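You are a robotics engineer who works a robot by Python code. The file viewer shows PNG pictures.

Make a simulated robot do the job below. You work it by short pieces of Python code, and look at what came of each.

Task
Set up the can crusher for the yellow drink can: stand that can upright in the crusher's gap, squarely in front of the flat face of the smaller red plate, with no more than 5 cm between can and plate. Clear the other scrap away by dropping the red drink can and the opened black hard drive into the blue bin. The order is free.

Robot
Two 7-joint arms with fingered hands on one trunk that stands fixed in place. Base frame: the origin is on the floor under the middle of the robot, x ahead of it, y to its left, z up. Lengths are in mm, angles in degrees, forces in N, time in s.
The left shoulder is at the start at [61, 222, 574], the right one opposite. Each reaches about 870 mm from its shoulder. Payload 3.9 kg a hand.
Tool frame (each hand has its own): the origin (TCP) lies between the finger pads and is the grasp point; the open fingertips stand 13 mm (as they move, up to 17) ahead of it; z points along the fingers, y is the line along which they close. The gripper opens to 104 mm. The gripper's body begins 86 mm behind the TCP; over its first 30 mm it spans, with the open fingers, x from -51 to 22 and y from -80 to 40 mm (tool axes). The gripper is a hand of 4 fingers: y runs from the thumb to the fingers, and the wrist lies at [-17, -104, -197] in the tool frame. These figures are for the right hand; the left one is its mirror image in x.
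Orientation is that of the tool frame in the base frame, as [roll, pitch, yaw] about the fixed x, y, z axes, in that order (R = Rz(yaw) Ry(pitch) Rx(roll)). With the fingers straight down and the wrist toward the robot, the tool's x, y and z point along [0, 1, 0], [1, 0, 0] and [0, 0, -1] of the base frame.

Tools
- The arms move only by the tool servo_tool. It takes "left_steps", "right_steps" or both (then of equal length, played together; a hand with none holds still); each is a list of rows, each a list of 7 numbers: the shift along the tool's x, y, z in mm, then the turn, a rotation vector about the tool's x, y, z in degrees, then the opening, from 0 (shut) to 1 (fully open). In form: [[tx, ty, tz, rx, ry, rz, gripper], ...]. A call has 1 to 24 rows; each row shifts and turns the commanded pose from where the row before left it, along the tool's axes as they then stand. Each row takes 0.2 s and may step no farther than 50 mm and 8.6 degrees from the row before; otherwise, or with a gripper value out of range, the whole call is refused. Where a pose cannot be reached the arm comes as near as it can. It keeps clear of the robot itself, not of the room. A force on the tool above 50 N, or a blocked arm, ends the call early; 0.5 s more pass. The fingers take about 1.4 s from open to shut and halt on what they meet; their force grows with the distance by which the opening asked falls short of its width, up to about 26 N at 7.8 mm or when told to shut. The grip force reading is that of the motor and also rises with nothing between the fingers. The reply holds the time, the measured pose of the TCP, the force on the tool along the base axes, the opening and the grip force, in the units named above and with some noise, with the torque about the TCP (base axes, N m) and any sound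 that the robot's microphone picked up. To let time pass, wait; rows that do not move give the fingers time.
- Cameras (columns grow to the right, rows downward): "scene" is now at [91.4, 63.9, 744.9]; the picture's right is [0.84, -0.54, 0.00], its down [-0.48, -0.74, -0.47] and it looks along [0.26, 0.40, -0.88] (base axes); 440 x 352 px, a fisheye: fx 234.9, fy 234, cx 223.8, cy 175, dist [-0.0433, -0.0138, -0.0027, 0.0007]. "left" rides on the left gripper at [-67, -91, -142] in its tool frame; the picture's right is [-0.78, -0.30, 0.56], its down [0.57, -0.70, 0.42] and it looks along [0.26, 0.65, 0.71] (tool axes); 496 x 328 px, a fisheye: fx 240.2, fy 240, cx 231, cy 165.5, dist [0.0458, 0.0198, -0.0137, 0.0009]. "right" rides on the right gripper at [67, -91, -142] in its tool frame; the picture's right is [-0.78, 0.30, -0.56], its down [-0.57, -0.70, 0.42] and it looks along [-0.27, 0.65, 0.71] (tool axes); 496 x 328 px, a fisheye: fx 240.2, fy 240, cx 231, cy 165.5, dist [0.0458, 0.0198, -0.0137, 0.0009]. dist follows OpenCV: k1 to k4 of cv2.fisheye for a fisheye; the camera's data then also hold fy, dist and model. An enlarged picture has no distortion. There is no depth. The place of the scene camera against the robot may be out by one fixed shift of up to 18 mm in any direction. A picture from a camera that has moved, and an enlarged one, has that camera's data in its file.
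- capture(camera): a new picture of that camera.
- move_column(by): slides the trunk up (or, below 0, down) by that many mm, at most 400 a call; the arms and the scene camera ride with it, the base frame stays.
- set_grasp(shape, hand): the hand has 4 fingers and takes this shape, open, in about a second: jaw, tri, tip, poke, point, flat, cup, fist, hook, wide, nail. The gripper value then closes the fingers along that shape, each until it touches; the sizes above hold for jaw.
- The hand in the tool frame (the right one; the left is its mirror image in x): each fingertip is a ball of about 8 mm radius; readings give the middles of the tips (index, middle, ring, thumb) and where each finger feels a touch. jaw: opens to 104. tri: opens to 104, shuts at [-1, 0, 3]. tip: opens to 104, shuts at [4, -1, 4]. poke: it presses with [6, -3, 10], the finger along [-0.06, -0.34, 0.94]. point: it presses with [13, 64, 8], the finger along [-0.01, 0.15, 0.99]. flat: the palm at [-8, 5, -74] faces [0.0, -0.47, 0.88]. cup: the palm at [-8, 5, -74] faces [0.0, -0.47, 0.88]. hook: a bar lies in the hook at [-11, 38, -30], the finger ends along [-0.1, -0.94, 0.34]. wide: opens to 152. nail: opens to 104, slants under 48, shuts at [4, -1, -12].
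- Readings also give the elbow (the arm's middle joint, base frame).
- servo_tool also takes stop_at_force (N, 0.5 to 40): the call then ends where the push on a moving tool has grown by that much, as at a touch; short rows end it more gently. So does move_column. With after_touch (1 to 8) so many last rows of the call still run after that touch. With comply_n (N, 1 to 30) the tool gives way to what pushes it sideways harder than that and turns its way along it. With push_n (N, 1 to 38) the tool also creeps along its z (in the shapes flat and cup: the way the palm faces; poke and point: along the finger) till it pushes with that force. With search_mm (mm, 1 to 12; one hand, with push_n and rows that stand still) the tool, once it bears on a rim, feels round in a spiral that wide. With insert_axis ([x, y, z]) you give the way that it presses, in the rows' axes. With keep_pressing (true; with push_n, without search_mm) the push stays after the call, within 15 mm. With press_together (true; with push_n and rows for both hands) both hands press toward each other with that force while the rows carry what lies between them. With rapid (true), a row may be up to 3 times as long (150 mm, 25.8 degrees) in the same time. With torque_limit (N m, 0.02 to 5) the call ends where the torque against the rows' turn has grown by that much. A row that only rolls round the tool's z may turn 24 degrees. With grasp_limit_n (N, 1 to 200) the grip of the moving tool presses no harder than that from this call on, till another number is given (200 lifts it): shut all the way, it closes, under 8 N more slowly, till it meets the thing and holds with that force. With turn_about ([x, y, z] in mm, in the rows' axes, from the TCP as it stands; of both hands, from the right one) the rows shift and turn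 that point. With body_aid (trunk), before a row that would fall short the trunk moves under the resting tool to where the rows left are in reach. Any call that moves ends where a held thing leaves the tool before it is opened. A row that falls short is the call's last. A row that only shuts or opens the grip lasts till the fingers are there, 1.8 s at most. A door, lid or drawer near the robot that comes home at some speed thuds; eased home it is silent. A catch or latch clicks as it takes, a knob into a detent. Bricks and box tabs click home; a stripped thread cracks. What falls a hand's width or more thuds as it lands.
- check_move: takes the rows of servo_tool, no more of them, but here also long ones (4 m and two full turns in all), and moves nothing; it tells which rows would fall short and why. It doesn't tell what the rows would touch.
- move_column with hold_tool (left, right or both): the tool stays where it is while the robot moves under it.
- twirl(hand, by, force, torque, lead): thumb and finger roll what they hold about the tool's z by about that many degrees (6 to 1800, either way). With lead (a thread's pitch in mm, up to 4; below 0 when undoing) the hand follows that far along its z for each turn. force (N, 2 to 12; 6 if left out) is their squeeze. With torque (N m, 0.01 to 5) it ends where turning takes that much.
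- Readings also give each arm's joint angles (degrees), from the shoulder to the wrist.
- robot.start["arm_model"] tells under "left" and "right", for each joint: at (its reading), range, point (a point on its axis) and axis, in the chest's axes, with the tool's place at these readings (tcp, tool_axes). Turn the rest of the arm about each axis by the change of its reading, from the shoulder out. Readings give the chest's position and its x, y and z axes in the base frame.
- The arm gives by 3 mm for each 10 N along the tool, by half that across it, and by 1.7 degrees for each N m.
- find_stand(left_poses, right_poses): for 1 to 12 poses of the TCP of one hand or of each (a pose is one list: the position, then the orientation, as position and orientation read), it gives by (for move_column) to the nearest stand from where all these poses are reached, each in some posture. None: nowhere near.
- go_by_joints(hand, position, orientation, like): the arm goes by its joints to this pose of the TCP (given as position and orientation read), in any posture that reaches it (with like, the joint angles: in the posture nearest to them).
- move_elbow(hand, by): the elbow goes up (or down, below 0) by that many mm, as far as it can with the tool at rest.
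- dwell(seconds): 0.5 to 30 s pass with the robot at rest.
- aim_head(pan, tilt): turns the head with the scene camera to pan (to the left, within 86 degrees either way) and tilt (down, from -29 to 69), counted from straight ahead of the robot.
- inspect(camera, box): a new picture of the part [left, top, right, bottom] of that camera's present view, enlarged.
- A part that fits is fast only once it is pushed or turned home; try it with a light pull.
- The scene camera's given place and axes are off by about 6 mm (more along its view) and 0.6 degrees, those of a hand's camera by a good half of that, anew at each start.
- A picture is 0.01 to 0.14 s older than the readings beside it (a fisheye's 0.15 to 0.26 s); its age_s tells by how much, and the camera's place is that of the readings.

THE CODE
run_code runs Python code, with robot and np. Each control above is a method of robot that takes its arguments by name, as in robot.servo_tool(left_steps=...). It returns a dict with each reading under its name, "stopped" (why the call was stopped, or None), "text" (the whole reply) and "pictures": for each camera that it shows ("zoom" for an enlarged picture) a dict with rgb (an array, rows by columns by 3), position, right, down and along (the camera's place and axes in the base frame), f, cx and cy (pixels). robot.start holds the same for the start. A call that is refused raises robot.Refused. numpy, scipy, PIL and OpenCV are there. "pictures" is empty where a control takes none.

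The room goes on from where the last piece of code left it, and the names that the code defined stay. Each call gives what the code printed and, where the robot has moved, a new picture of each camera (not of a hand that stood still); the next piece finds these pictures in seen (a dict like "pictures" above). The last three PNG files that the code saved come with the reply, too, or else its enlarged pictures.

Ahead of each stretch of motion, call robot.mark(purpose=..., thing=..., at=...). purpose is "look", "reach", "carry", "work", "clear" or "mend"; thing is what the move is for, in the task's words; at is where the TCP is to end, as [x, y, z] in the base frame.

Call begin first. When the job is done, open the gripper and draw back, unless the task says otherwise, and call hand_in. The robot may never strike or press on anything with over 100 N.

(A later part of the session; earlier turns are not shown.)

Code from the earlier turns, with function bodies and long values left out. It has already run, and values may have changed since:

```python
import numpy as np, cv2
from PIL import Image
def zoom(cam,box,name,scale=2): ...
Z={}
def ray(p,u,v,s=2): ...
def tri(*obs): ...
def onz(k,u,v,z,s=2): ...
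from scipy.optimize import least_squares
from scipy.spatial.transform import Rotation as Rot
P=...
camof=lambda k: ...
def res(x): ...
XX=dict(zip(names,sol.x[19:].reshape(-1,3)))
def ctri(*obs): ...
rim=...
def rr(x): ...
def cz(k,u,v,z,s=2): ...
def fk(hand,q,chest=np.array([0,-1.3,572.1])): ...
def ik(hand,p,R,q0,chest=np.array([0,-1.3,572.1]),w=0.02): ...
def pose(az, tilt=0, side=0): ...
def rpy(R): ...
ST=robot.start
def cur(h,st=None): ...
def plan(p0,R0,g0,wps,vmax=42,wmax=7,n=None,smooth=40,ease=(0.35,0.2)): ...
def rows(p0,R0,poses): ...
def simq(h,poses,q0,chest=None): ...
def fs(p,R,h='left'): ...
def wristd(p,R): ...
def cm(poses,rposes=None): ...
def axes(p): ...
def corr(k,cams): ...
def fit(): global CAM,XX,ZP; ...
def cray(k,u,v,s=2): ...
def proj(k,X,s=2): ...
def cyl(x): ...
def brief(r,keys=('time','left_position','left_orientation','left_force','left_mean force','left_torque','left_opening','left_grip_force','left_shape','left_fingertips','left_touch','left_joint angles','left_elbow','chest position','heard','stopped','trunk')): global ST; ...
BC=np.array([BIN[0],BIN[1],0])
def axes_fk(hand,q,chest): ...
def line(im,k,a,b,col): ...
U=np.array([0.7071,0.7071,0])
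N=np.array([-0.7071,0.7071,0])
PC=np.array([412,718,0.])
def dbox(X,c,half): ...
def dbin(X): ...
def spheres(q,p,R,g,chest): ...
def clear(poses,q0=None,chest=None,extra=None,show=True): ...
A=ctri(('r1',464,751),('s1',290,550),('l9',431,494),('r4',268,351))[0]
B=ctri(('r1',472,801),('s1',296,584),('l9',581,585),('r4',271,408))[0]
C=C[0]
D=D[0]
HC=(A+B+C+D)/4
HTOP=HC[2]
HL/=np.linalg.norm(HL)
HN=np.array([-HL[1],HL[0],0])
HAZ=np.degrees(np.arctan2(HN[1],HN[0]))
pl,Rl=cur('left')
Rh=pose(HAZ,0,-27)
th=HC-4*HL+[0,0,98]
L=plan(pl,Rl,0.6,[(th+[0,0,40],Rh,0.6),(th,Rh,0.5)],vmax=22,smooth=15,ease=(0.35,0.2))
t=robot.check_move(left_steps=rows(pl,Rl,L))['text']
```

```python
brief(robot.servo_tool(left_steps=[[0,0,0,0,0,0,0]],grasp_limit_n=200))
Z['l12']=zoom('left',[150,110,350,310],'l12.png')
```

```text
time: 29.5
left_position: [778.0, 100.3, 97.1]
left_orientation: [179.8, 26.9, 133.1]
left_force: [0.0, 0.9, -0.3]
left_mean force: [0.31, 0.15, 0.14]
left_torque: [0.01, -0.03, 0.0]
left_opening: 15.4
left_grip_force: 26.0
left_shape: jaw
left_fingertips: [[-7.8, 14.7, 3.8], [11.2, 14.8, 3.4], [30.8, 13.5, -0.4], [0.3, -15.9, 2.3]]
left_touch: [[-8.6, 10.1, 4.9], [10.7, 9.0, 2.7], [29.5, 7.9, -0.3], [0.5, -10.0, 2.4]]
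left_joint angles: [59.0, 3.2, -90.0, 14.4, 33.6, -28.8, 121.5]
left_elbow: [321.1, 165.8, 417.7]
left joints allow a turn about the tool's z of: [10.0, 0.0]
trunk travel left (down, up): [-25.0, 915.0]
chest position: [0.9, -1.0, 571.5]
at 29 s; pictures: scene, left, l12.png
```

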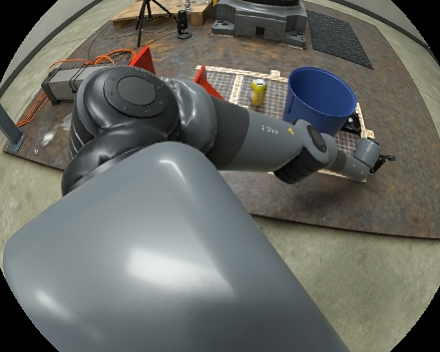

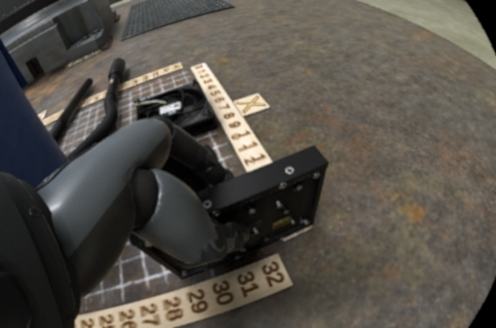

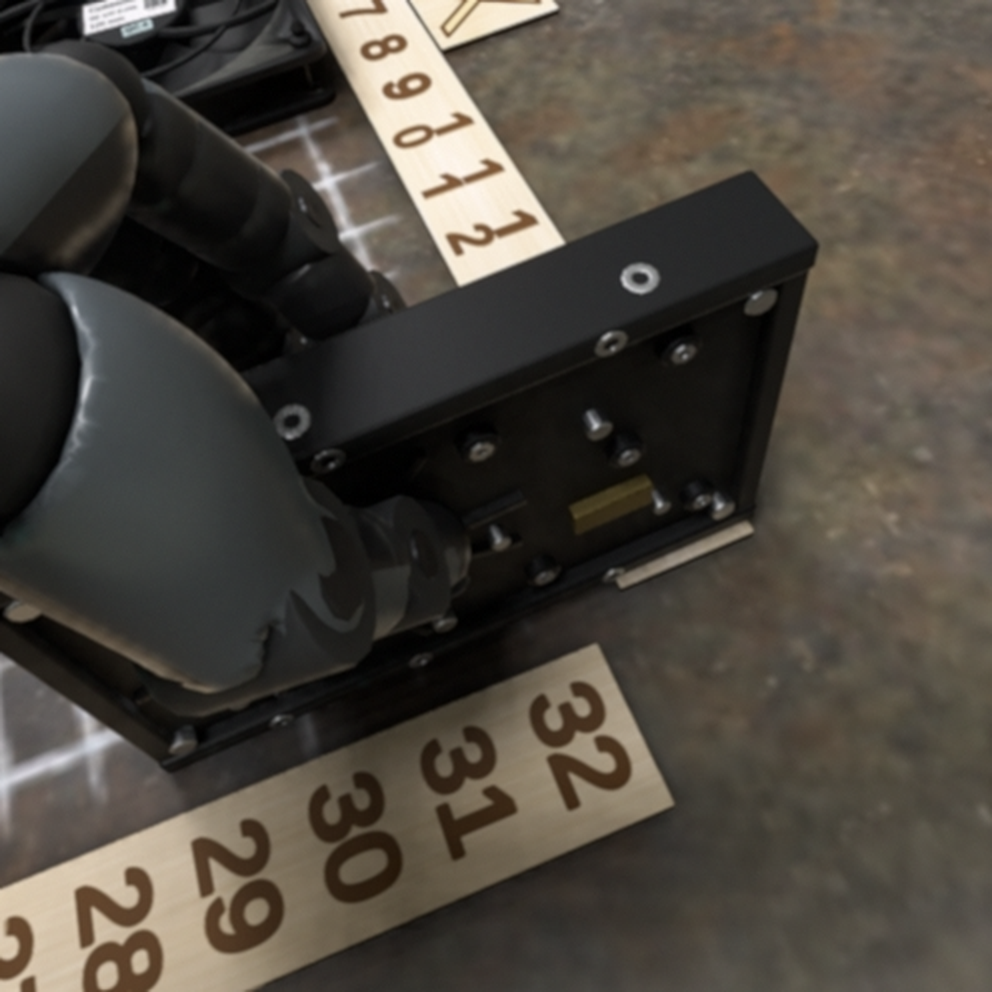

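```python
pl,Rl=cur('left')
hpts=[Rl.T@(HC+a*HL+[0,0,z]-pl) for a in (-66,-30,0,30,66) for z in (32,75,116)]
hdd=lambda p,R:[(p+R@h,13,'hdd') for h in hpts]
Rb=pose(HAZ,0,-22);tb=BC-0*HL
Lall=plan(pl,Rl,0,[(pl+[-4,0,120],Rl,0),(np.array([760,130,395.]),Rl,0),(tb+[0,0,415],Rb,0),(tb+[0,0,225],Rb,0)],smooth=70)
print(len(Lall));clear(Lall,extra=hdd)
L=plan(pl,Rl,0,[(pl+[-3,0,70],Rl,0)],vmax=22,ease=(0.2,0.3))
t=robot.check_move(left_steps=rows(pl,Rl,L))['text'];print(len(L),t)
if t.startswith('every row'):
    robot.mark(purpose='carry',thing='opened black hard drive',at=[663,339,230])
    brief(robot.servo_tool(left_steps=rows(pl,Rl,L)))
    Z['l13']=zoom('left',[150,110,350,310],'l13.png')
```

```text
21
[778. 100. 111.] [ 59.  14. -87.  33.  26. -36. 127.] 0.0 {'bin': (56, 'hand'), 'small': (426, 'elbow'), 'big': (582, 'elbow')}
[777. 100. 138.] [ 60.  21. -85.  45.  25. -42. 127.] 0.0 {'bin': (53, 'hand'), 'small': (406, 'elbow'), 'big': (560, 'elbow')}
[775. 100. 178.] [ 61.  27. -83.  56.  27. -48. 126.] 0.0 {'bin': (48, 'hand'), 'small': (393, 'elbow'), 'big': (542, 'elbow')}
[774. 102. 217.] [ 63.  32. -81.  64.  29. -53. 125.] 0.0 {'bin': (42, 'hand'), 'small': (387, 'elbow'), 'big': (531, 'elbow')}
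[771. 107. 257.] [ 65.  36. -79.  71.  31. -57. 123.] 0.0 {'bin': (48, 'hand'), 'small': (385, 'elbow'), 'big': (523, 'elbow')}
[768. 113. 296.] [ 67.  41. -77.  77.  34. -60. 121.] 0.0 {'bin': (56, 'hand'), 'small': (386, 'elbow'), 'big': (517, 'elbow')}
[765. 120. 335.] [ 69.  44. -75.  82.  37. -63. 119.] 0.0 {'bin': (50, 'hdd'), 'small': (390, 'elbow'), 'big': (514, 'elbow')}
[761. 129. 372.] [ 71.  47. -73.  86.  40. -66. 117.] 0.0 {'bin': (41, 'hdd'), 'small': (395, 'elbow'), 'big': (511, 'elbow')}
[751. 149. 393.] [ 71.  52. -72.  90.  42. -68. 115.] 0.0 {'bin': (34, 'hdd'), 'small': (393, 'elbow'), 'big': (499, 'elbow')}
[735. 183. 400.] [ 70.  59. -70.  95.  44. -68. 114.] 0.0 {'bin': (29, 'hdd'), 'small': (385, 'elbow'), 'big': (476, 'elbow')}
[719. 219. 403.] [ 68.  65. -69. 100.  46. -67. 112.] 0.0 {'bin': (33, 'hdd'), 'small': (382, 'elbow'), 'big': (455, 'elbow')}
[702. 254. 407.] [ 66.  72. -68. 104.  48. -65. 110.] 0.0 {'bin': (33, 'hdd'), 'small': (384, 'elbow'), 'big': (438, 'elbow')}
[685. 290. 410.] [ 64.  78. -68. 107.  50. -63. 107.] 0.0 {'bin': (33, 'hdd'), 'small': (393, 'elbow'), 'big': (427, 'elbow')}
[670. 322. 409.] [ 62.  83. -67. 109.  52. -60. 105.] 0.0 {'bin': (42, 'hdd'), 'small': (400, 'hdd'), 'big': (420, 'elbow')}
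[663. 337. 387.] [ 60.  85. -68. 110.  50. -57. 106.] 0.0 {'bin': (40, 'hdd'), 'small': (377, 'hdd'), 'big': (413, 'elbow')}
[663. 339. 349.] [ 56.  83. -70. 108.  45. -54. 109.] 0.0 {'bin': (33, 'hdd'), 'small': (364, 'hdd'), 'big': (404, 'elbow')}
[663. 339. 309.] [ 53.  80. -72. 106.  39. -51. 112.] 0.0 {'bin': (29, 'hdd'), 'small': (349, 'forearm'), 'big': (394, 'elbow')}
[663. 339. 275.] [ 50.  77. -73. 103.  35. -49. 115.] 0.0 {'bin': (26, 'hdd'), 'small': (330, 'forearm'), 'big': (387, 'elbow')}
[663. 339. 250.] [ 48.  75. -74. 100.  31. -47. 117.] 0.0 {'bin': (23, 'hdd'), 'small': (316, 'forearm'), 'big': (382, 'elbow')}
[663. 339. 233.] [ 47.  73. -74.  98.  29. -46. 118.] 0.0 {'bin': (21, 'hdd'), 'small': (307, 'forearm'), 'big': (379, 'elbow')}
[663. 339. 225.] [ 47.  73. -74.  97.  28. -46. 118.] 0.0 {'bin': (17, 'neck'), 'small': (303, 'forearm'), 'big': (377, 'elbow')}
7 every row is in reach
left fingertips at the last pose, as now bent (base frame): [[793.0, 103.0, 168.0], [781.0, 116.0, 160.0], [767.0, 129.0, 154.0], [765.0, 88.0, 166.0]]
time: 31.2
left_position: [774.9, 98.9, 166.2]
left_orientation: [-179.8, 26.9, 133.3]
left_force: [-1.1, -0.4, -3.2]
left_torque: [0.02, 0.01, 0.02]
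left_opening: 14.8
left_grip_force: 26.1
left_shape: jaw
left_fingertips: [[-7.8, 14.7, 3.8], [11.2, 14.8, 3.4], [30.8, 13.5, -0.4], [0.3, -15.9, 2.3]]
left_touch: [[-8.1, 10.1, 3.2], [11.4, 9.1, 2.9], [30.2, 6.9, -0.3], [0.1, -10.0, 2.4]]
left_joint angles: [57.4, 23.0, -75.0, 51.7, 22.1, -47.9, 121.2]
left_elbow: [333.9, 265.7, 438.9]
left joints allow a turn about the tool's z of: [80.0, -30.0]
trunk travel left (down, up): [-25.0, 915.0]
chest position: [1.0, -0.9, 571.5]
at 31 s; pictures: scene, left, l13.png
```

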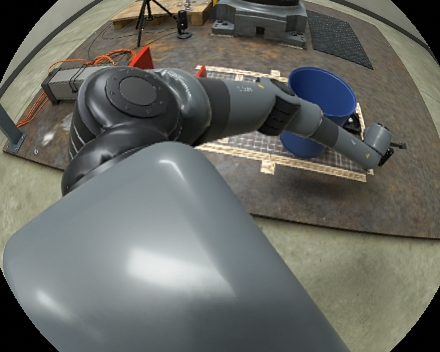

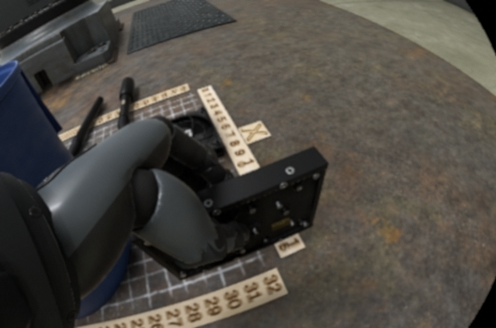

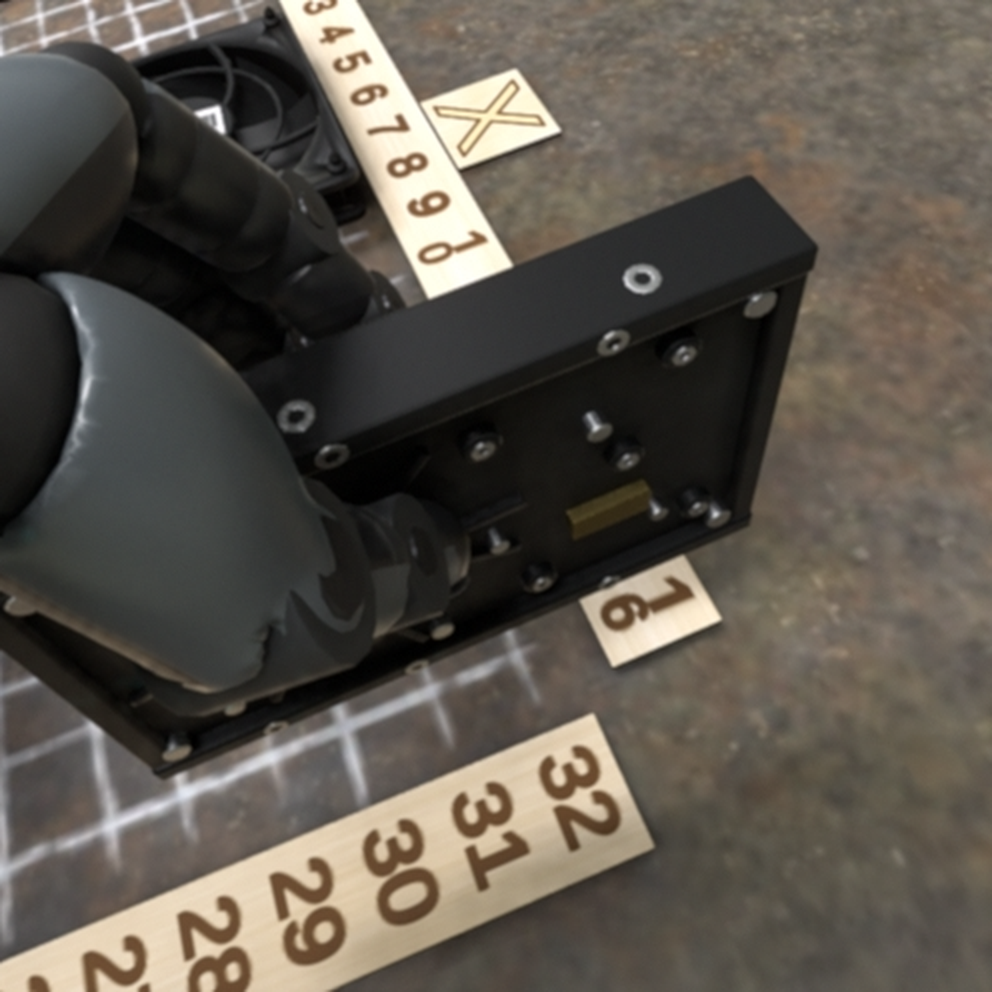

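```python
pl,Rl=cur('left')
Rb=pose(HAZ,0,-18);tb=BC+3*HL+4*HN
L=plan(pl,Rl,0,[(np.array([766,115,400.]),Rl,0),(np.array([700,258,416.]),pose(HAZ,0,-23),0),(tb+[0,0,420],Rb,0),(tb+[0,0,238],Rb,0)],vmax=38,smooth=70,ease=(0.25,0.2))
print(len(L));clear(L,extra=hdd)
t=robot.check_move(left_steps=rows(pl,Rl,L))['text'];print(len(L),t)
```

```text
21
[775. 100. 175.] [ 57.  25. -74.  55.  22. -49. 121.] 0.0 {'bin': (49, 'hand'), 'small': (387, 'elbow'), 'big': (538, 'elbow')}
[774. 101. 197.] [ 58.  27. -73.  60.  23. -52. 120.] 0.0 {'bin': (45, 'hand'), 'small': (381, 'elbow'), 'big': (530, 'elbow')}
[772. 103. 231.] [ 59.  31. -71.  66.  25. -56. 119.] 0.0 {'bin': (42, 'hand'), 'small': (376, 'elbow'), 'big': (521, 'elbow')}
[771. 106. 268.] [ 61.  34. -70.  71.  27. -60. 117.] 0.0 {'bin': (53, 'hand'), 'small': (374, 'elbow'), 'big': (515, 'elbow')}
[770. 108. 304.] [ 62.  37. -68.  76.  30. -64. 115.] 0.0 {'bin': (62, 'hdd'), 'small': (376, 'elbow'), 'big': (512, 'elbow')}
[768. 111. 341.] [ 64.  40. -66.  79.  33. -68. 113.] 0.0 {'bin': (59, 'hdd'), 'small': (380, 'elbow'), 'big': (513, 'elbow')}
[766. 116. 376.] [ 66.  42. -64.  82.  36. -71. 111.] 0.0 {'bin': (56, 'hdd'), 'small': (385, 'elbow'), 'big': (513, 'elbow')}
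[758. 133. 398.] [ 67.  45. -62.  86.  38. -73. 110.] 0.0 {'bin': (50, 'hdd'), 'small': (382, 'elbow'), 'big': (502, 'elbow')}
[744. 162. 405.] [ 65.  51. -60.  91.  39. -74. 108.] 0.0 {'bin': (37, 'hdd'), 'small': (370, 'elbow'), 'big': (479, 'elbow')}
[729. 196. 409.] [ 62.  57. -58.  96.  41. -73. 107.] 0.0 {'bin': (39, 'hdd'), 'small': (361, 'elbow'), 'big': (455, 'elbow')}
[713. 229. 413.] [ 60.  63. -57. 100.  43. -73. 105.] 0.0 {'bin': (40, 'hdd'), 'small': (357, 'elbow'), 'big': (435, 'elbow')}
[698. 263. 416.] [ 57.  68. -55. 103.  46. -72. 103.] 0.0 {'bin': (41, 'hdd'), 'small': (359, 'elbow'), 'big': (419, 'elbow')}
[684. 297. 418.] [ 56.  73. -54. 105.  49. -71. 100.] 0.0 {'bin': (38, 'hdd'), 'small': (366, 'elbow'), 'big': (409, 'elbow')}
[673. 326. 412.] [ 54.  77. -53. 106.  50. -69.  98.] 0.0 {'bin': (45, 'hdd'), 'small': (372, 'elbow'), 'big': (403, 'elbow')}
[668. 338. 389.] [ 51.  78. -54. 106.  49. -67.  98.] 0.0 {'bin': (41, 'hdd'), 'small': (369, 'elbow'), 'big': (396, 'elbow')}
[668. 339. 354.] [ 48.  77. -56. 105.  45. -64. 100.] 0.0 {'bin': (33, 'hdd'), 'small': (358, 'elbow'), 'big': (387, 'elbow')}
[668. 339. 317.] [ 46.  74. -58. 103.  40. -61. 102.] 0.0 {'bin': (29, 'hdd'), 'small': (343, 'forearm'), 'big': (380, 'elbow')}
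[668. 339. 285.] [ 44.  72. -59. 101.  37. -58. 104.] 0.0 {'bin': (25, 'hdd'), 'small': (327, 'forearm'), 'big': (374, 'elbow')}
[668. 339. 261.] [ 42.  70. -60.  99.  34. -56. 105.] 0.0 {'bin': (22, 'hdd'), 'small': (316, 'forearm'), 'big': (371, 'elbow')}
[668. 339. 245.] [ 41.  69. -61.  97.  32. -55. 106.] 0.0 {'bin': (21, 'hdd'), 'small': (310, 'forearm'), 'big': (369, 'elbow')}
[668. 339. 238.] [ 41.  68. -61.  96.  31. -55. 106.] 0.0 {'bin': (20, 'hdd'), 'small': (306, 'forearm'), 'big': (368, 'elbow')}
21 every row is in reach
left fingertips at the last pose, as now bent (base frame): [[685.0, 343.0, 238.0], [672.0, 357.0, 233.0], [658.0, 371.0, 230.0], [657.0, 328.0, 237.0]]
at 31 s; pictures: scene
```

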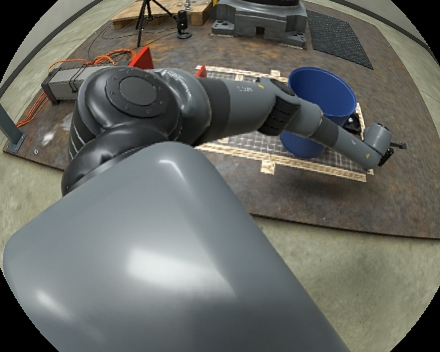

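```python
brief(robot.servo_tool(left_steps=rows(pl,Rl,L)))
```

```text
time: 36.6
left_position: [667.7, 340.0, 238.2]
left_orientation: [-180.0, 18.0, 133.3]
left_force: [0.4, 0.8, -4.0]
left_torque: [-0.01, -0.01, -0.01]
left_opening: 14.7
left_grip_force: 25.7
left_shape: jaw
left_fingertips: [[-7.8, 14.7, 3.8], [11.5, 14.1, 3.0], [31.0, 12.8, -0.2], [-1.3, -16.6, 1.5]]
left_touch: [[-8.2, 10.1, 4.3], [10.5, 8.9, 2.9], [29.7, 7.5, -0.1], [0.0, -9.6, 2.2]]
left_joint angles: [39.4, 67.2, -58.7, 96.2, 31.2, -55.6, 104.7]
left_elbow: [227.4, 460.3, 490.3]
left joints allow a turn about the tool's z of: [130.0, -110.0]
trunk travel left (down, up): [-25.0, 915.0]
chest position: [1.6, 0.1, 570.0]
at 37 s; pictures: scene, left
```

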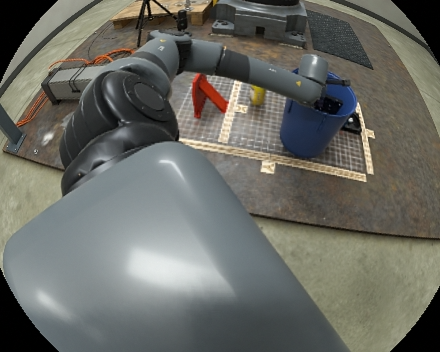

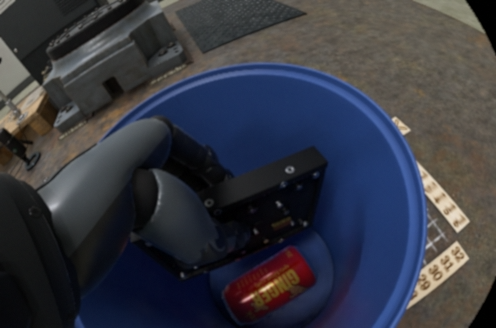

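```python
robot.mark(purpose='clear',thing='opened black hard drive',at=[668,339,238])
brief(robot.servo_tool(left_steps=[[0,0,0,0,0,0,0.6]]))
Z['s11']=zoom('scene',[180,55,280,150],'s11.png')
Z['l14']=zoom('left',[170,160,370,328],'l14.png')
```

```text
time: 38.1
left_position: [667.9, 340.1, 238.4]
left_orientation: [179.9, 18.0, 133.3]
left_force: [0.2, -0.3, -0.3]
left_mean force: [0.09, 0.13, -1.33]
left_torque: [-0.03, -0.01, 0.01]
left_opening: 60.4
left_grip_force: 0.2
left_shape: jaw
left_fingertips: [[-9.6, 39.7, 4.1], [11.1, 38.5, 3.9], [32.6, 39.2, 0.3], [0.0, -40.6, 3.5]]
left_joint angles: [39.4, 67.2, -58.7, 96.1, 31.2, -55.6, 104.7]
left_elbow: [227.4, 460.3, 490.3]
left joints allow a turn about the tool's z of: [130.0, -110.0]
trunk travel left (down, up): [-25.0, 915.0]
chest position: [1.4, -0.0, 570.0]
at 38 s; pictures: scene, left, s11.png, l14.png
```

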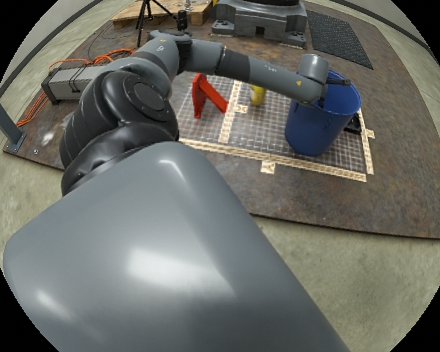

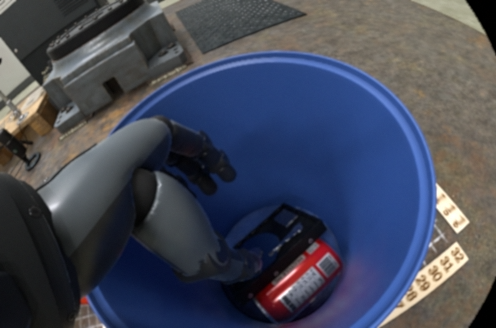

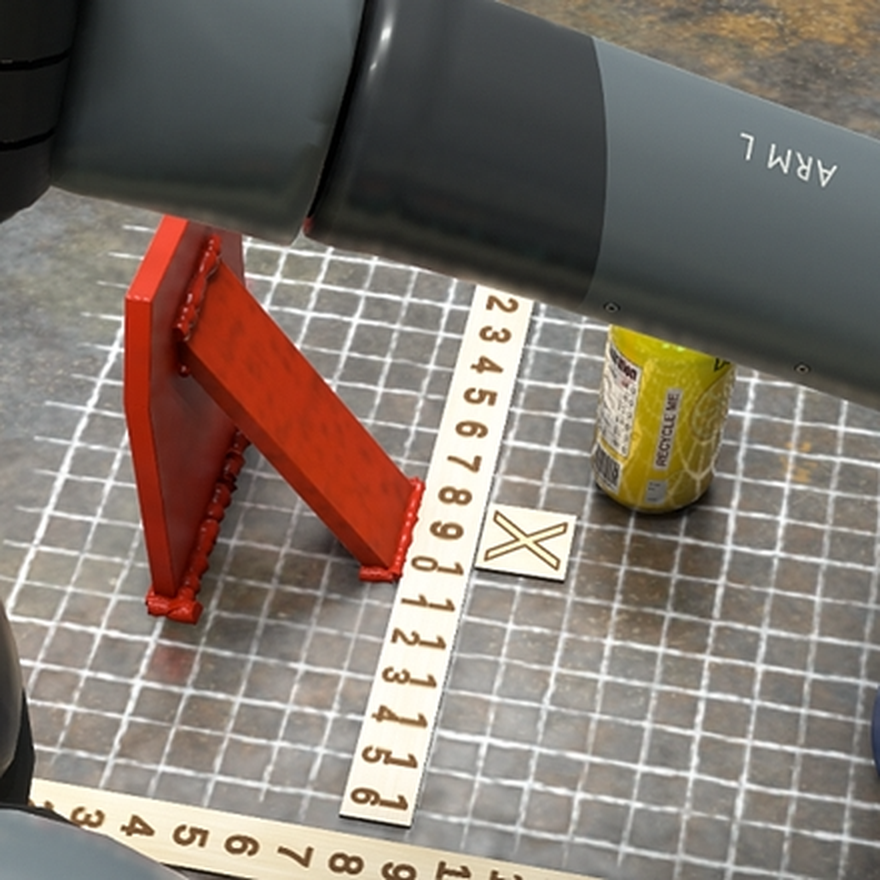

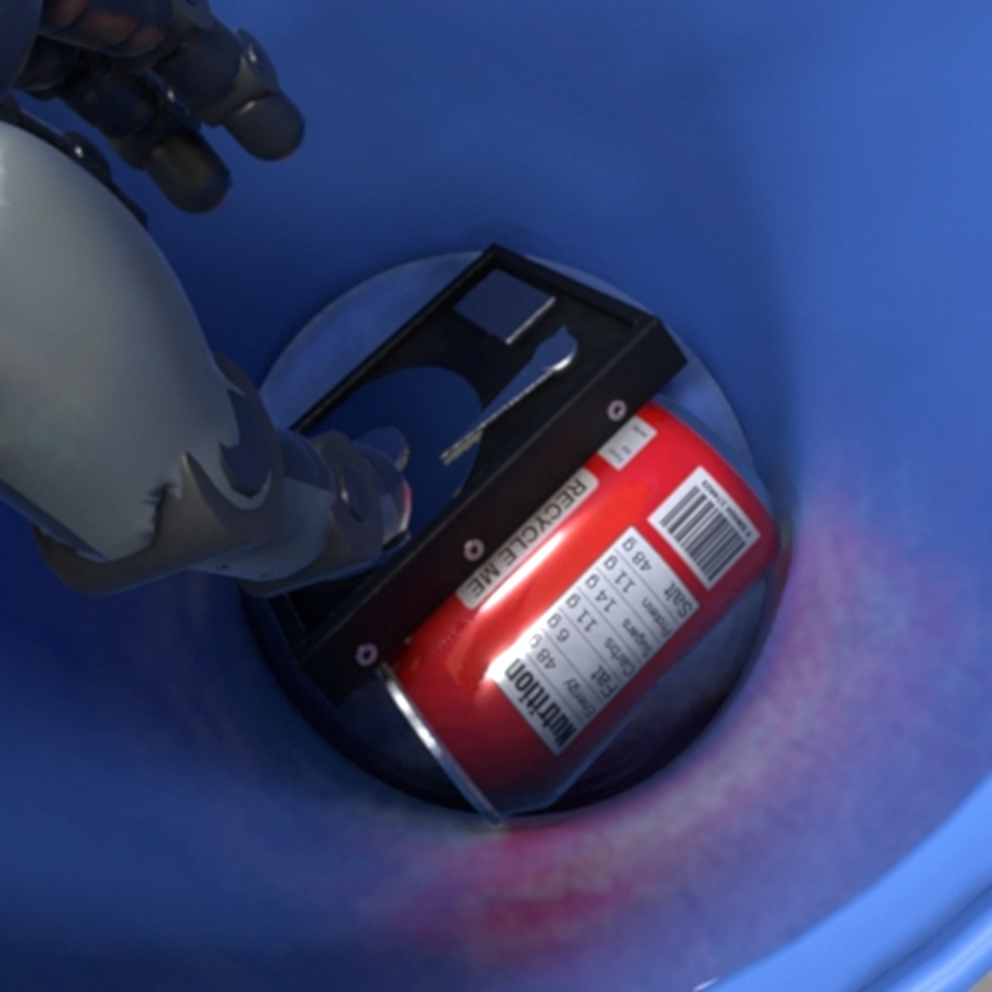

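```python
Z['s12']=zoom('scene',[270,55,370,165],'s12.png')
Z['r6']=zoom('right',[0,0,150,150],'r6.png')
r=robot.capture(camera='left');Z['lf']=r['pictures']['left']
Image.fromarray(Z['lf']['rgb']).resize((992,656),Image.LANCZOS).save('lf.png')
```

```text
at 38 s; pictures: s12.png, r6.png, lf.png
```

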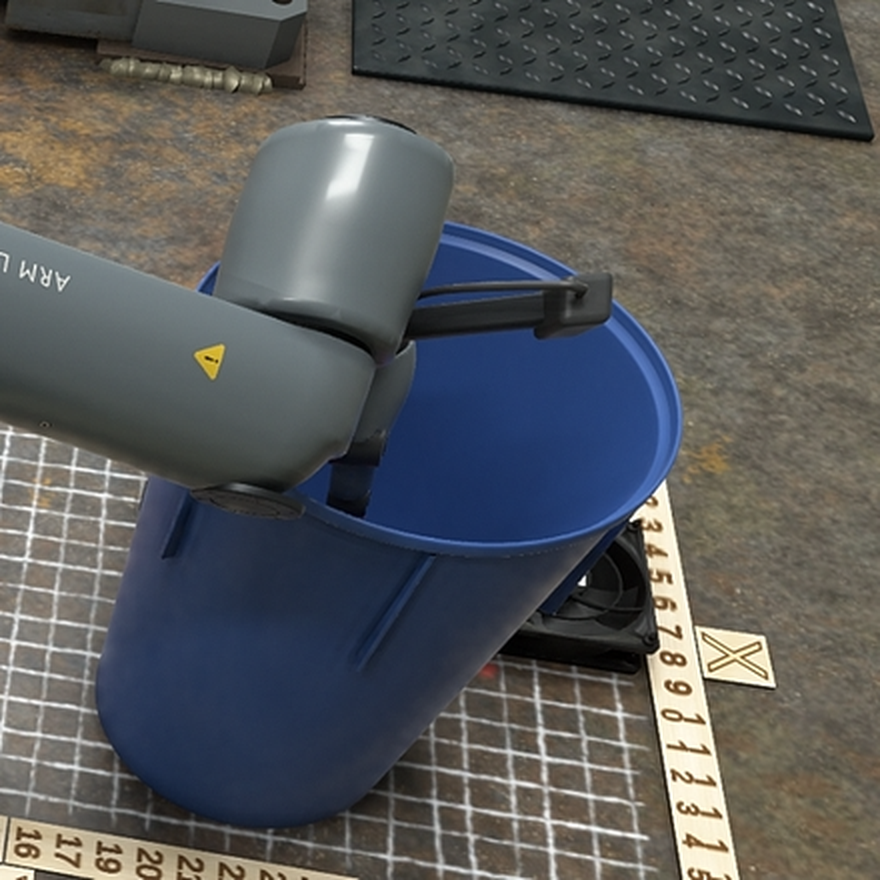

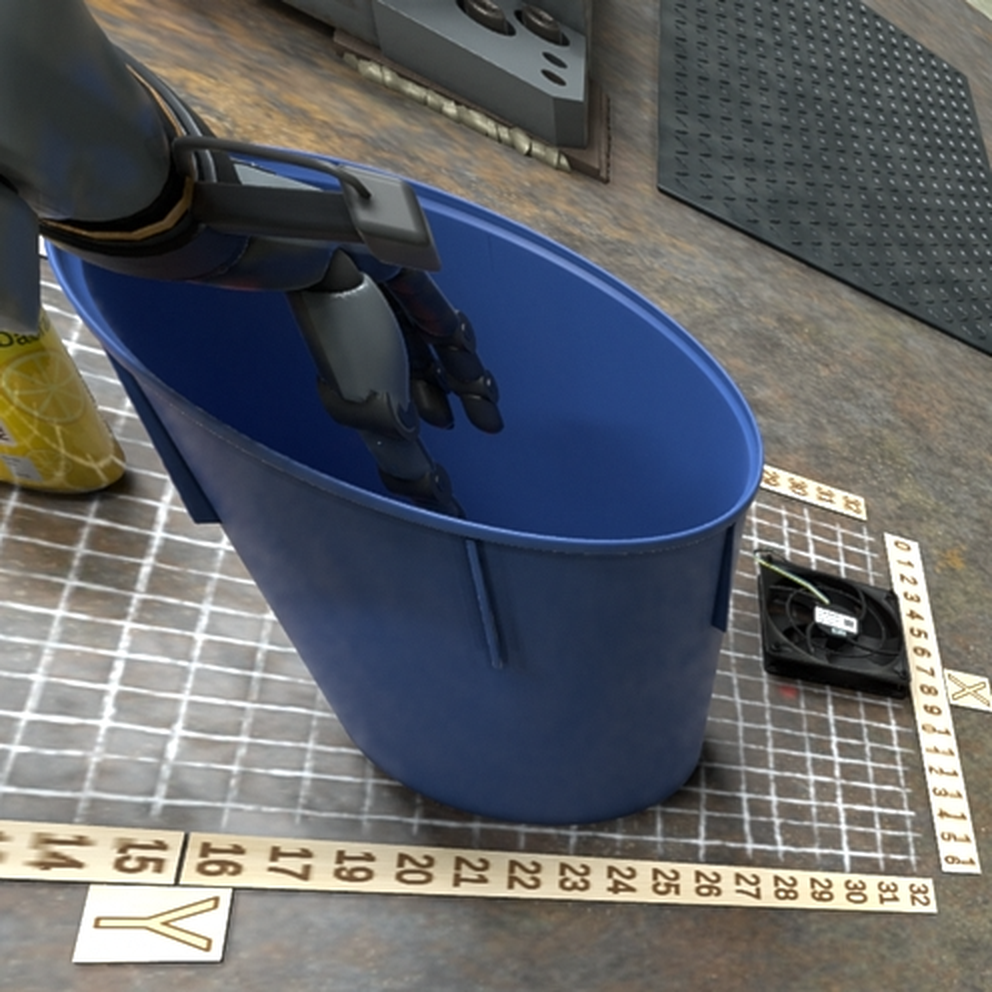

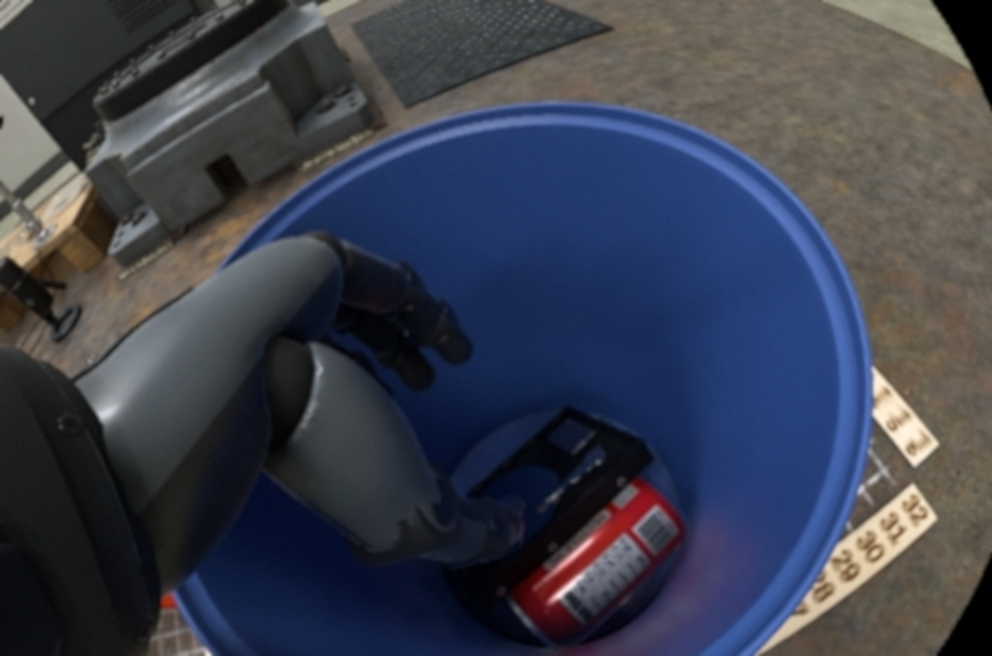

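```python
s=least_squares(rr,[620,320,280,110]);BIN0=s.x.copy();print('old',BIN0)
rim0=rim
rim={'s12':[(200,284),(460,224),(570,268),(650,335),(683,415),(640,505),(490,556),(360,531)],
     'r6':[(290,150),(480,210),(650,305),(740,390),(765,460),(720,533),(600,554),(420,520),(220,432),(90,325)],
     'lf':[(225,262),(360,153),(560,101),(730,148),(835,255),(873,390),(845,530),(765,650),(175,596)]}
s=least_squares(rr,[670,330,290,121]);BIN=s.x;print('new',BIN,s.fun,'moved',np.linalg.norm(BIN[:2]-BIN0[:2]));BC=np.array([BIN[0],BIN[1],0])
for k,u,v in (('s5',378,575),('s12',430,557),('s5',165,450),('s12',190,492)):
    X=cz(k,u,v,283);c=(BIN0 if k=='s5' else BIN)[:2];print(k,np.degrees(np.arctan2(*(X[:2]-c)[::-1])))
# can pose in the failed grip
p6=np.array([483.7,463.5,108.7]);R6=Rot.from_euler('xyz',[179.9,0.2,122.3],degrees=True).as_matrix()
rimpts=[(300,290),(345,259),(410,254),(470,285),(502,350),(500,430),(470,500)]
silp=[(560,300),(640,372),(720,430),(660,710)]
botp=[(785,480),(806,560),(790,630),(740,688)]
def f(x):
    top=x[:3];a=np.array([x[3],x[4],-1]);a/=np.linalg.norm(a);r=[]
    for pts,cen,rad in ((rimpts,top+a*1,27.2),(botp,top+a*112,32.5)):
        for u,v in pts:
            c,d=cray('l6',u,v);X=c+d*((cen-c)@a)/(d@a);r.append(np.linalg.norm(X-cen)-rad)
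    for u,v in silp[:3]:
        c,d=cray('l6',u,v);n=np.cross(d,a);n/=np.linalg.norm(n);r.append(abs((top-c)@n)-32.7)
    r.append((top[2]-143)/2)
    return r
s=least_squares(f,[480,465,143,0,0]);print(s.x[:3],np.degrees(s.x[3:]),s.fun)
a=np.array([s.x[3],s.x[4],-1]);print('centre at tips, tool frame',R6.T@(s.x[:3]+a*38-p6),'axis',np.degrees(R6.T@a)[:2])
```

```text
old [662.8 338.8 290.4 121.3]
new [685.4 333.4 291.1 121. ] [-0.4  1.5  0.8  0.5 -0.7 -2.2  2.1  1.4  0.6 -3.  -3.1 -0.5 -1.5  1.
  1.9  0.  -0.7 -1.7  1.2  1.4  3.5  0.2 -0.8 -0.3 -0.3  0.1 -1. ] moved 23.158113535299123
s5 -135.79851695717832
s12 -134.3160077811224
s5 165.53088916242316
s12 177.830208230516
[476.5 463.8 144.8] [0.5 0.9] [ 0.6  0.8 -0.5 -0.3  0.3  0.5  0.   1.1  0.6  0.1 -0.6  0.3 -1.4 -1.1
  0.9]
centre at tips, tool frame [ 4.5 -5.4  1.9] axis [0.7 0.8]
at 38 s; pictures: none, as the robot has not moved
```

```python
YEL=np.array([619.8,593,0]);Ry=pose(36)
pl,Rl=cur('left')
L=plan(pl,Rl,0.6,[(pl+[4,0,115],pose(42,0,-12),0.6),(np.array([636,520,358.]),pose(38,0,-3),0.9),(YEL+[0,0,300],Ry,1),(YEL+[0,0,195],Ry,1)],smooth=60)
print(len(L));q=clear(L)
G=PC+55*N
rest=[(YEL+[0,0,150],Ry,1),(YEL+[0,0,108],Ry,.8),(YEL+[0,0,200],Ry,.6),((YEL+G)/2+[0,0,320],pose(40),.6),(G+[0,0,310],pose(45),.6),(G+[0,0,200],pose(45),.6),(G+[0,0,108],pose(45),.9)]
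print();clear(rest,q0=q)
print(robot.check_move(left_steps=rows(pl,Rl,L+rest))['text'])
```

```text
15
[668. 340. 253.] [ 40.  68. -58.  98.  33. -57. 104.] 0.0 {'bin': (25, 'hand'), 'small': (310, 'forearm'), 'big': (366, 'elbow')}
[669. 340. 281.] [ 43.  70. -57. 100.  37. -61. 101.] 0.0 {'bin': (32, 'hand'), 'small': (324, 'forearm'), 'big': (372, 'elbow')}
[671. 341. 321.] [ 47.  72. -56. 101.  42. -66.  97.] 0.0 {'bin': (42, 'hand'), 'small': (340, 'elbow'), 'big': (383, 'elbow')}
[669. 354. 349.] [ 49.  74. -55. 102.  46. -69.  92.] 0.0 {'bin': (47, 'hand'), 'small': (351, 'elbow'), 'big': (389, 'elbow')}
[662. 389. 355.] [ 48.  78. -54. 101.  49. -67.  87.] 0.0 {'bin': (38, 'hand'), 'small': (361, 'elbow'), 'big': (387, 'elbow')}
[654. 429. 356.] [ 47.  81. -54.  99.  52. -64.  82.] 0.0 {'bin': (46, 'hand'), 'small': (349, 'hand'), 'big': (386, 'elbow')}
[646. 470. 357.] [ 46.  84. -53.  96.  55. -61.  76.] 0.0 {'bin': (49, 'thumb'), 'small': (321, 'hand'), 'big': (386, 'elbow')}
[638. 509. 355.] [ 45.  86. -54.  93.  58. -58.  70.] 0.0 {'bin': (64, 'thumb'), 'small': (292, 'hand'), 'big': (387, 'elbow')}
[631. 544. 339.] [ 44.  87. -54.  89.  59. -55.  65.] 0.0 {'bin': (80, 'thumb'), 'small': (260, 'hand'), 'big': (384, 'elbow')}
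[624. 574. 313.] [ 42.  86. -56.  85.  60. -50.  61.] 0.0 {'bin': (101, 'thumb'), 'small': (228, 'hand'), 'big': (379, 'elbow')}
[620. 591. 281.] [ 40.  83. -57.  80.  59. -46.  60.] 0.0 {'bin': (115, 'thumb'), 'small': (203, 'hand'), 'big': (371, 'elbow')}
[620. 593. 247.] [ 38.  80. -58.  77.  56. -43.  61.] 0.0 {'bin': (92, 'cam'), 'small': (191, 'hand'), 'big': (364, 'elbow')}
[620. 593. 220.] [ 37.  77. -59.  74.  54. -41.  62.] 0.0 {'bin': (70, 'cam'), 'small': (187, 'hand'), 'big': (359, 'elbow')}
[620. 593. 203.] [ 37.  75. -60.  72.  52. -39.  62.] 0.0 {'bin': (57, 'cam'), 'small': (186, 'hand'), 'big': (356, 'elbow')}
[620. 593. 195.] [ 36.  74. -60.  71.  52. -39.  63.] 0.0 {'bin': (51, 'cam'), 'small': (186, 'hand'), 'big': (355, 'elbow')}

[620. 593. 150.] [ 36.  68. -62.  63.  49. -35.  63.] 0.0 {'bin': (31, 'cam'), 'small': (175, 'neck'), 'big': (353, 'elbow')}
[620. 593. 108.] [ 36.  61. -63.  54.  48. -30.  62.] 0.0 {'bin': (33, 'cam'), 'small': (164, 'neck'), 'big': (358, 'elbow')}
[620. 593. 200.] [ 37.  75. -60.  72.  52. -39.  63.] 0.0 {'bin': (55, 'cam'), 'small': (179, 'hand'), 'big': (356, 'elbow')}
[496. 675. 320.] [ 32. 109. -64.  94.  72. -32.  59.] 0.0 {'bin': (236, 'cam'), 'small': (116, 'hand'), 'big': (311, 'hand')}
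[373. 757. 310.] [ 28. 120. -76.  93.  89. -16.  48.] 0.0 {'bin': (343, 'cam'), 'small': (106, 'hand'), 'big': (163, 'hand')}
[373. 757. 200.] [ -0. 104. -59.  82.  50.  -6.  85.] 0.0 {'bin': (308, 'cam'), 'small': (30, 'hand'), 'big': (158, 'hand')}
[373. 757. 108.] [ -0.  86. -56.  67.  42.  -7.  83.] 0.0 {'bin': (304, 'cam'), 'small': (29, 'hand'), 'big': (154, 'wrist')}
every row is in reach
left fingertips at the last pose, as now bent (base frame): [[408.0, 777.0, 104.0], [393.0, 792.0, 104.0], [378.0, 807.0, 108.0], [345.0, 728.0, 105.0]]
at 38 s; pictures: scene
```

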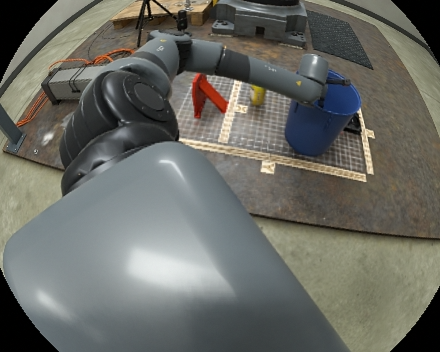

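```python
Ry=pose(34)
L=plan(pl,Rl,0.6,[(pl+[4,0,115],pose(42,0,-12),0.6),(np.array([636,520,358.]),pose(37,0,-3),0.9),(YEL+[0,0,300],Ry,1),(YEL+[0,0,190],Ry,1)],smooth=60)
robot.mark(purpose='reach',thing='yellow drink can',at=[620,593,108])
brief(robot.servo_tool(left_steps=rows(pl,Rl,L)))
brief(robot.set_grasp(shape='tri',hand='left'))
Z['l15']=zoom('left',[195,170,345,320],'l15.png')
Z['s13']=zoom('scene',[215,45,305,135],'s13.png')
```

```text
time: 41.5
left_position: [620.7, 591.4, 191.0]
left_orientation: [180.0, 0.2, 123.9]
left_force: [-0.7, -0.3, -0.3]
left_torque: [0.0, -0.04, -0.01]
left_opening: 98.8
left_grip_force: 0.1
left_shape: jaw
left_fingertips: [[-11.6, 59.2, 2.9], [11.3, 60.2, 4.3], [35.3, 57.9, 0.7], [0.0, -60.3, 1.3]]
left_joint angles: [36.1, 73.5, -59.7, 69.8, 52.6, -37.3, 59.7]
left_elbow: [200.1, 478.8, 511.4]
left joints allow a turn about the tool's z of: [20.0, -70.0]
trunk travel left (down, up): [-25.0, 915.0]
chest position: [0.0, 0.2, 570.7]
time: 42.4
left_position: [620.5, 591.6, 191.4]
left_orientation: [179.9, 0.1, 124.0]
left_force: [-0.6, 1.1, -0.4]
left_torque: [0.04, 0.0, 0.0]
left_opening: 101.5
left_grip_force: 0.0
left_shape: tri
left_fingertips: [[-11.6, 59.2, 2.9], [11.3, 60.2, 4.3], [30.0, -6.8, -49.3], [0.0, -60.3, 1.3]]
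left_joint angles: [36.1, 73.5, -59.7, 69.9, 52.6, -37.3, 59.8]
left_elbow: [200.1, 478.8, 511.4]
trunk travel left (down, up): [-25.0, 915.0]
chest position: [0.0, 0.1, 570.7]
at 42 s; pictures: scene, left, l15.png, s13.png
```

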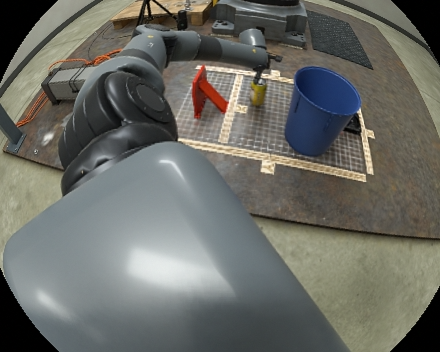

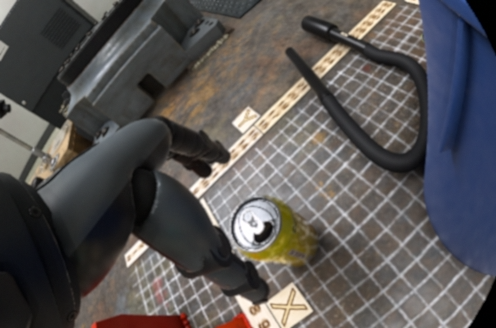

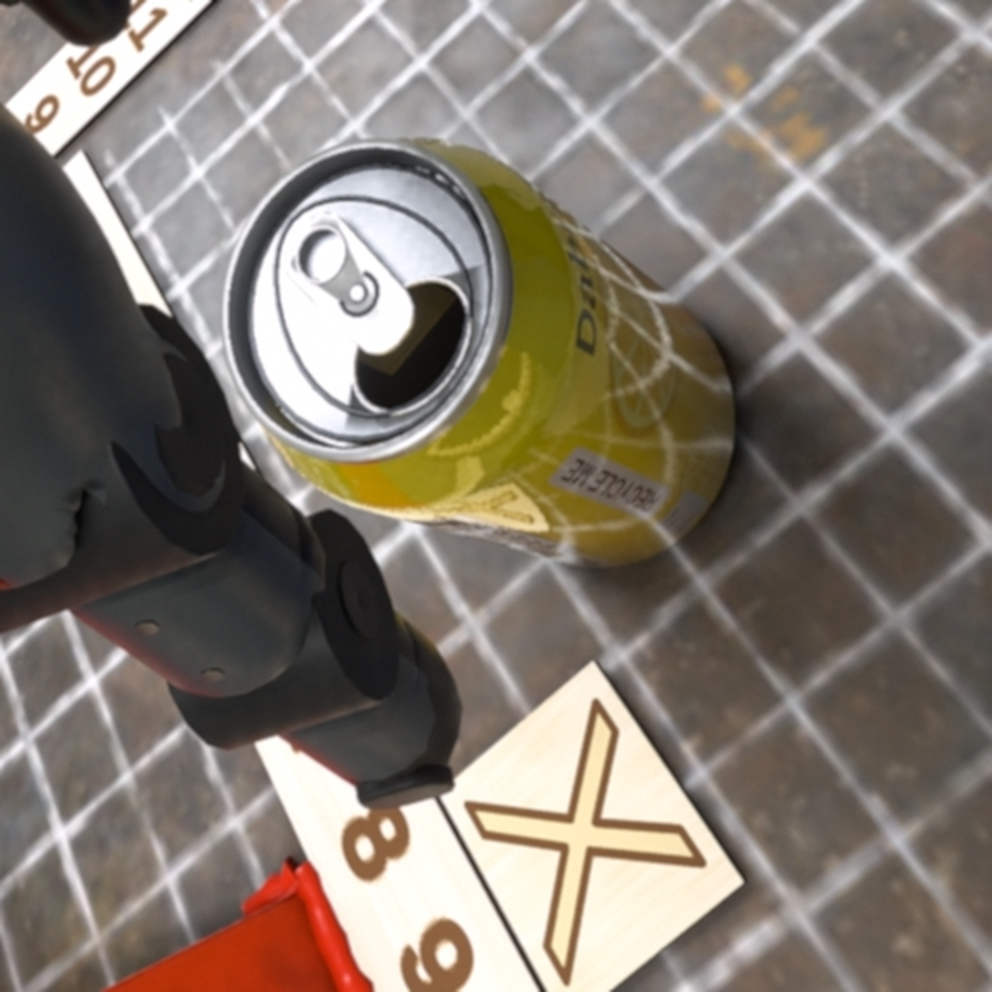

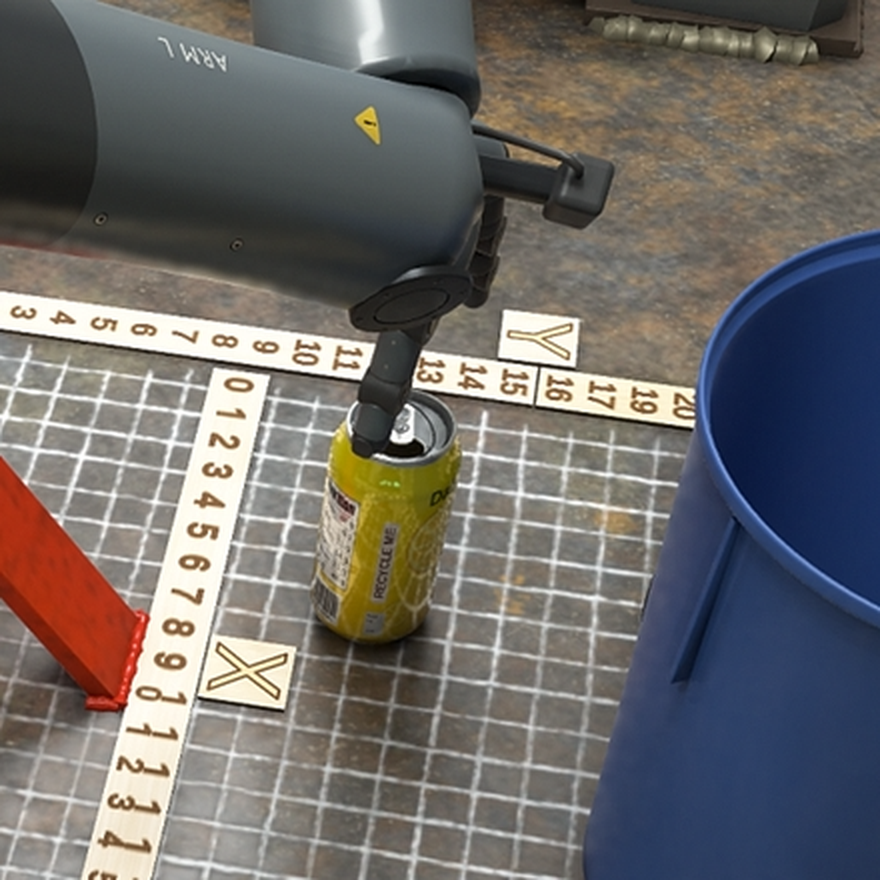

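```python
P['Xt'][1].extend([('l15',585,836),('s13',247,672)])
P['yel'][1].append(('l15',368,301))
P['Yfar'][1].append(('s13',537,389))
fit()
pl,Rl=cur('left')
rimpts=[(223,320),(250,220),(310,160),(380,140),(470,180),(512,285),(475,400),(360,462),(270,425)]
silp=[(560,215),(640,280),(700,322),(400,518),(480,541),(560,563)]
botp=[(725,360),(735,420),(720,490),(680,540),(620,567)]
def f(x):
    top=x[:3];a=np.array([0,0,-1.]);r=[]
    for pts,cen,rad in ((rimpts,top+a*1,x[3]),(botp,top+a*x[5],x[4])):
        for u,v in pts:
            c,d=cray('l15',u,v);X=c+d*((cen-c)@a)/(d@a);r.append(np.linalg.norm(X-cen)-rad)
    for u,v in silp:
        c,d=cray('l15',u,v);n=np.cross(d,a);n/=np.linalg.norm(n);r.append(abs((top-c)@n)-x[4])
    r.append((top[2]-144)/2);r.append((x[4]-33)/0.3)
    return r
s=least_squares(f,[620,593,144,27,33,112]);print(s.x,s.fun)
print('tool frame',Rl.T@(s.x[:3]-pl))
for z in (142,144,146):
    s2=least_squares(lambda x:[np.linalg.norm(cz('l15',u,v,z)[:2]-x[:2])-x[2] for u,v in rimpts],[620,590,27]);print(z,s2.x,Rl.T@(np.r_[s2.x[:2],z]-pl))
# fingertip check of the hand camera
Z['l16']=zoom('left',[170,120,290,320],'l16.png',1)
im=np.ascontiguousarray(cv2.resize(Z['l16']['rgb'],None,fx=2,fy=2,interpolation=cv2.INTER_CUBIC))
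for t in ST['left_fingertips']:
    X=pl+Rl@np.array(t);uv=proj('l16',X)[0];dist=(X-Z['l16']['position'])@Z['l16']['along']
    cv2.circle(im,(int(uv[0]),int(uv[1])),int(8*2*Z['l16']['f']/dist),(0,255,0),1)
Image.fromarray(im).save('l16.png')
```

```text
58.94429628049953 [[3.61, -10.04, -5.83, -0.5, -0.08, 0.08], [1.28, -1.57, -3.15, -0.49, 0.33, -0.35], [-2.9, 0.17, 3.92, -0.01, 0.02, -0.51]] 23.752108657322747 1.3851443067347857
red [479.6 465.3 141.5]
yel [621.8 594.7 141.4]
sc1 [739.7 136.3 123.7]
sc2 [768.5 106.1 125.5]
sc3 [809.6  62.7 127.3]
101.5384861667839 25.481927642760432
[622.8 596.3 143.2  27.5  32.9 113.7] [-0.   0.3  0.2  0.2  0.   0.5  0.4 -0.5 -1.1  0.7 -0.1 -0.2 -0.2  0.1
 -0.8 -1.2 -0.2 -0.2  0.2  0.4 -0.4 -0.4]
tool frame [ 2.7  4.4 48.2]
142 [623.2 596.1  27.5] [ 2.3  4.7 49.4]
144 [622.8 594.9  27.2] [ 1.5  3.7 47.4]
146 [622.4 593.8  26.9] [ 0.8  2.7 45.4]
at 42 s; pictures: l16.png
```

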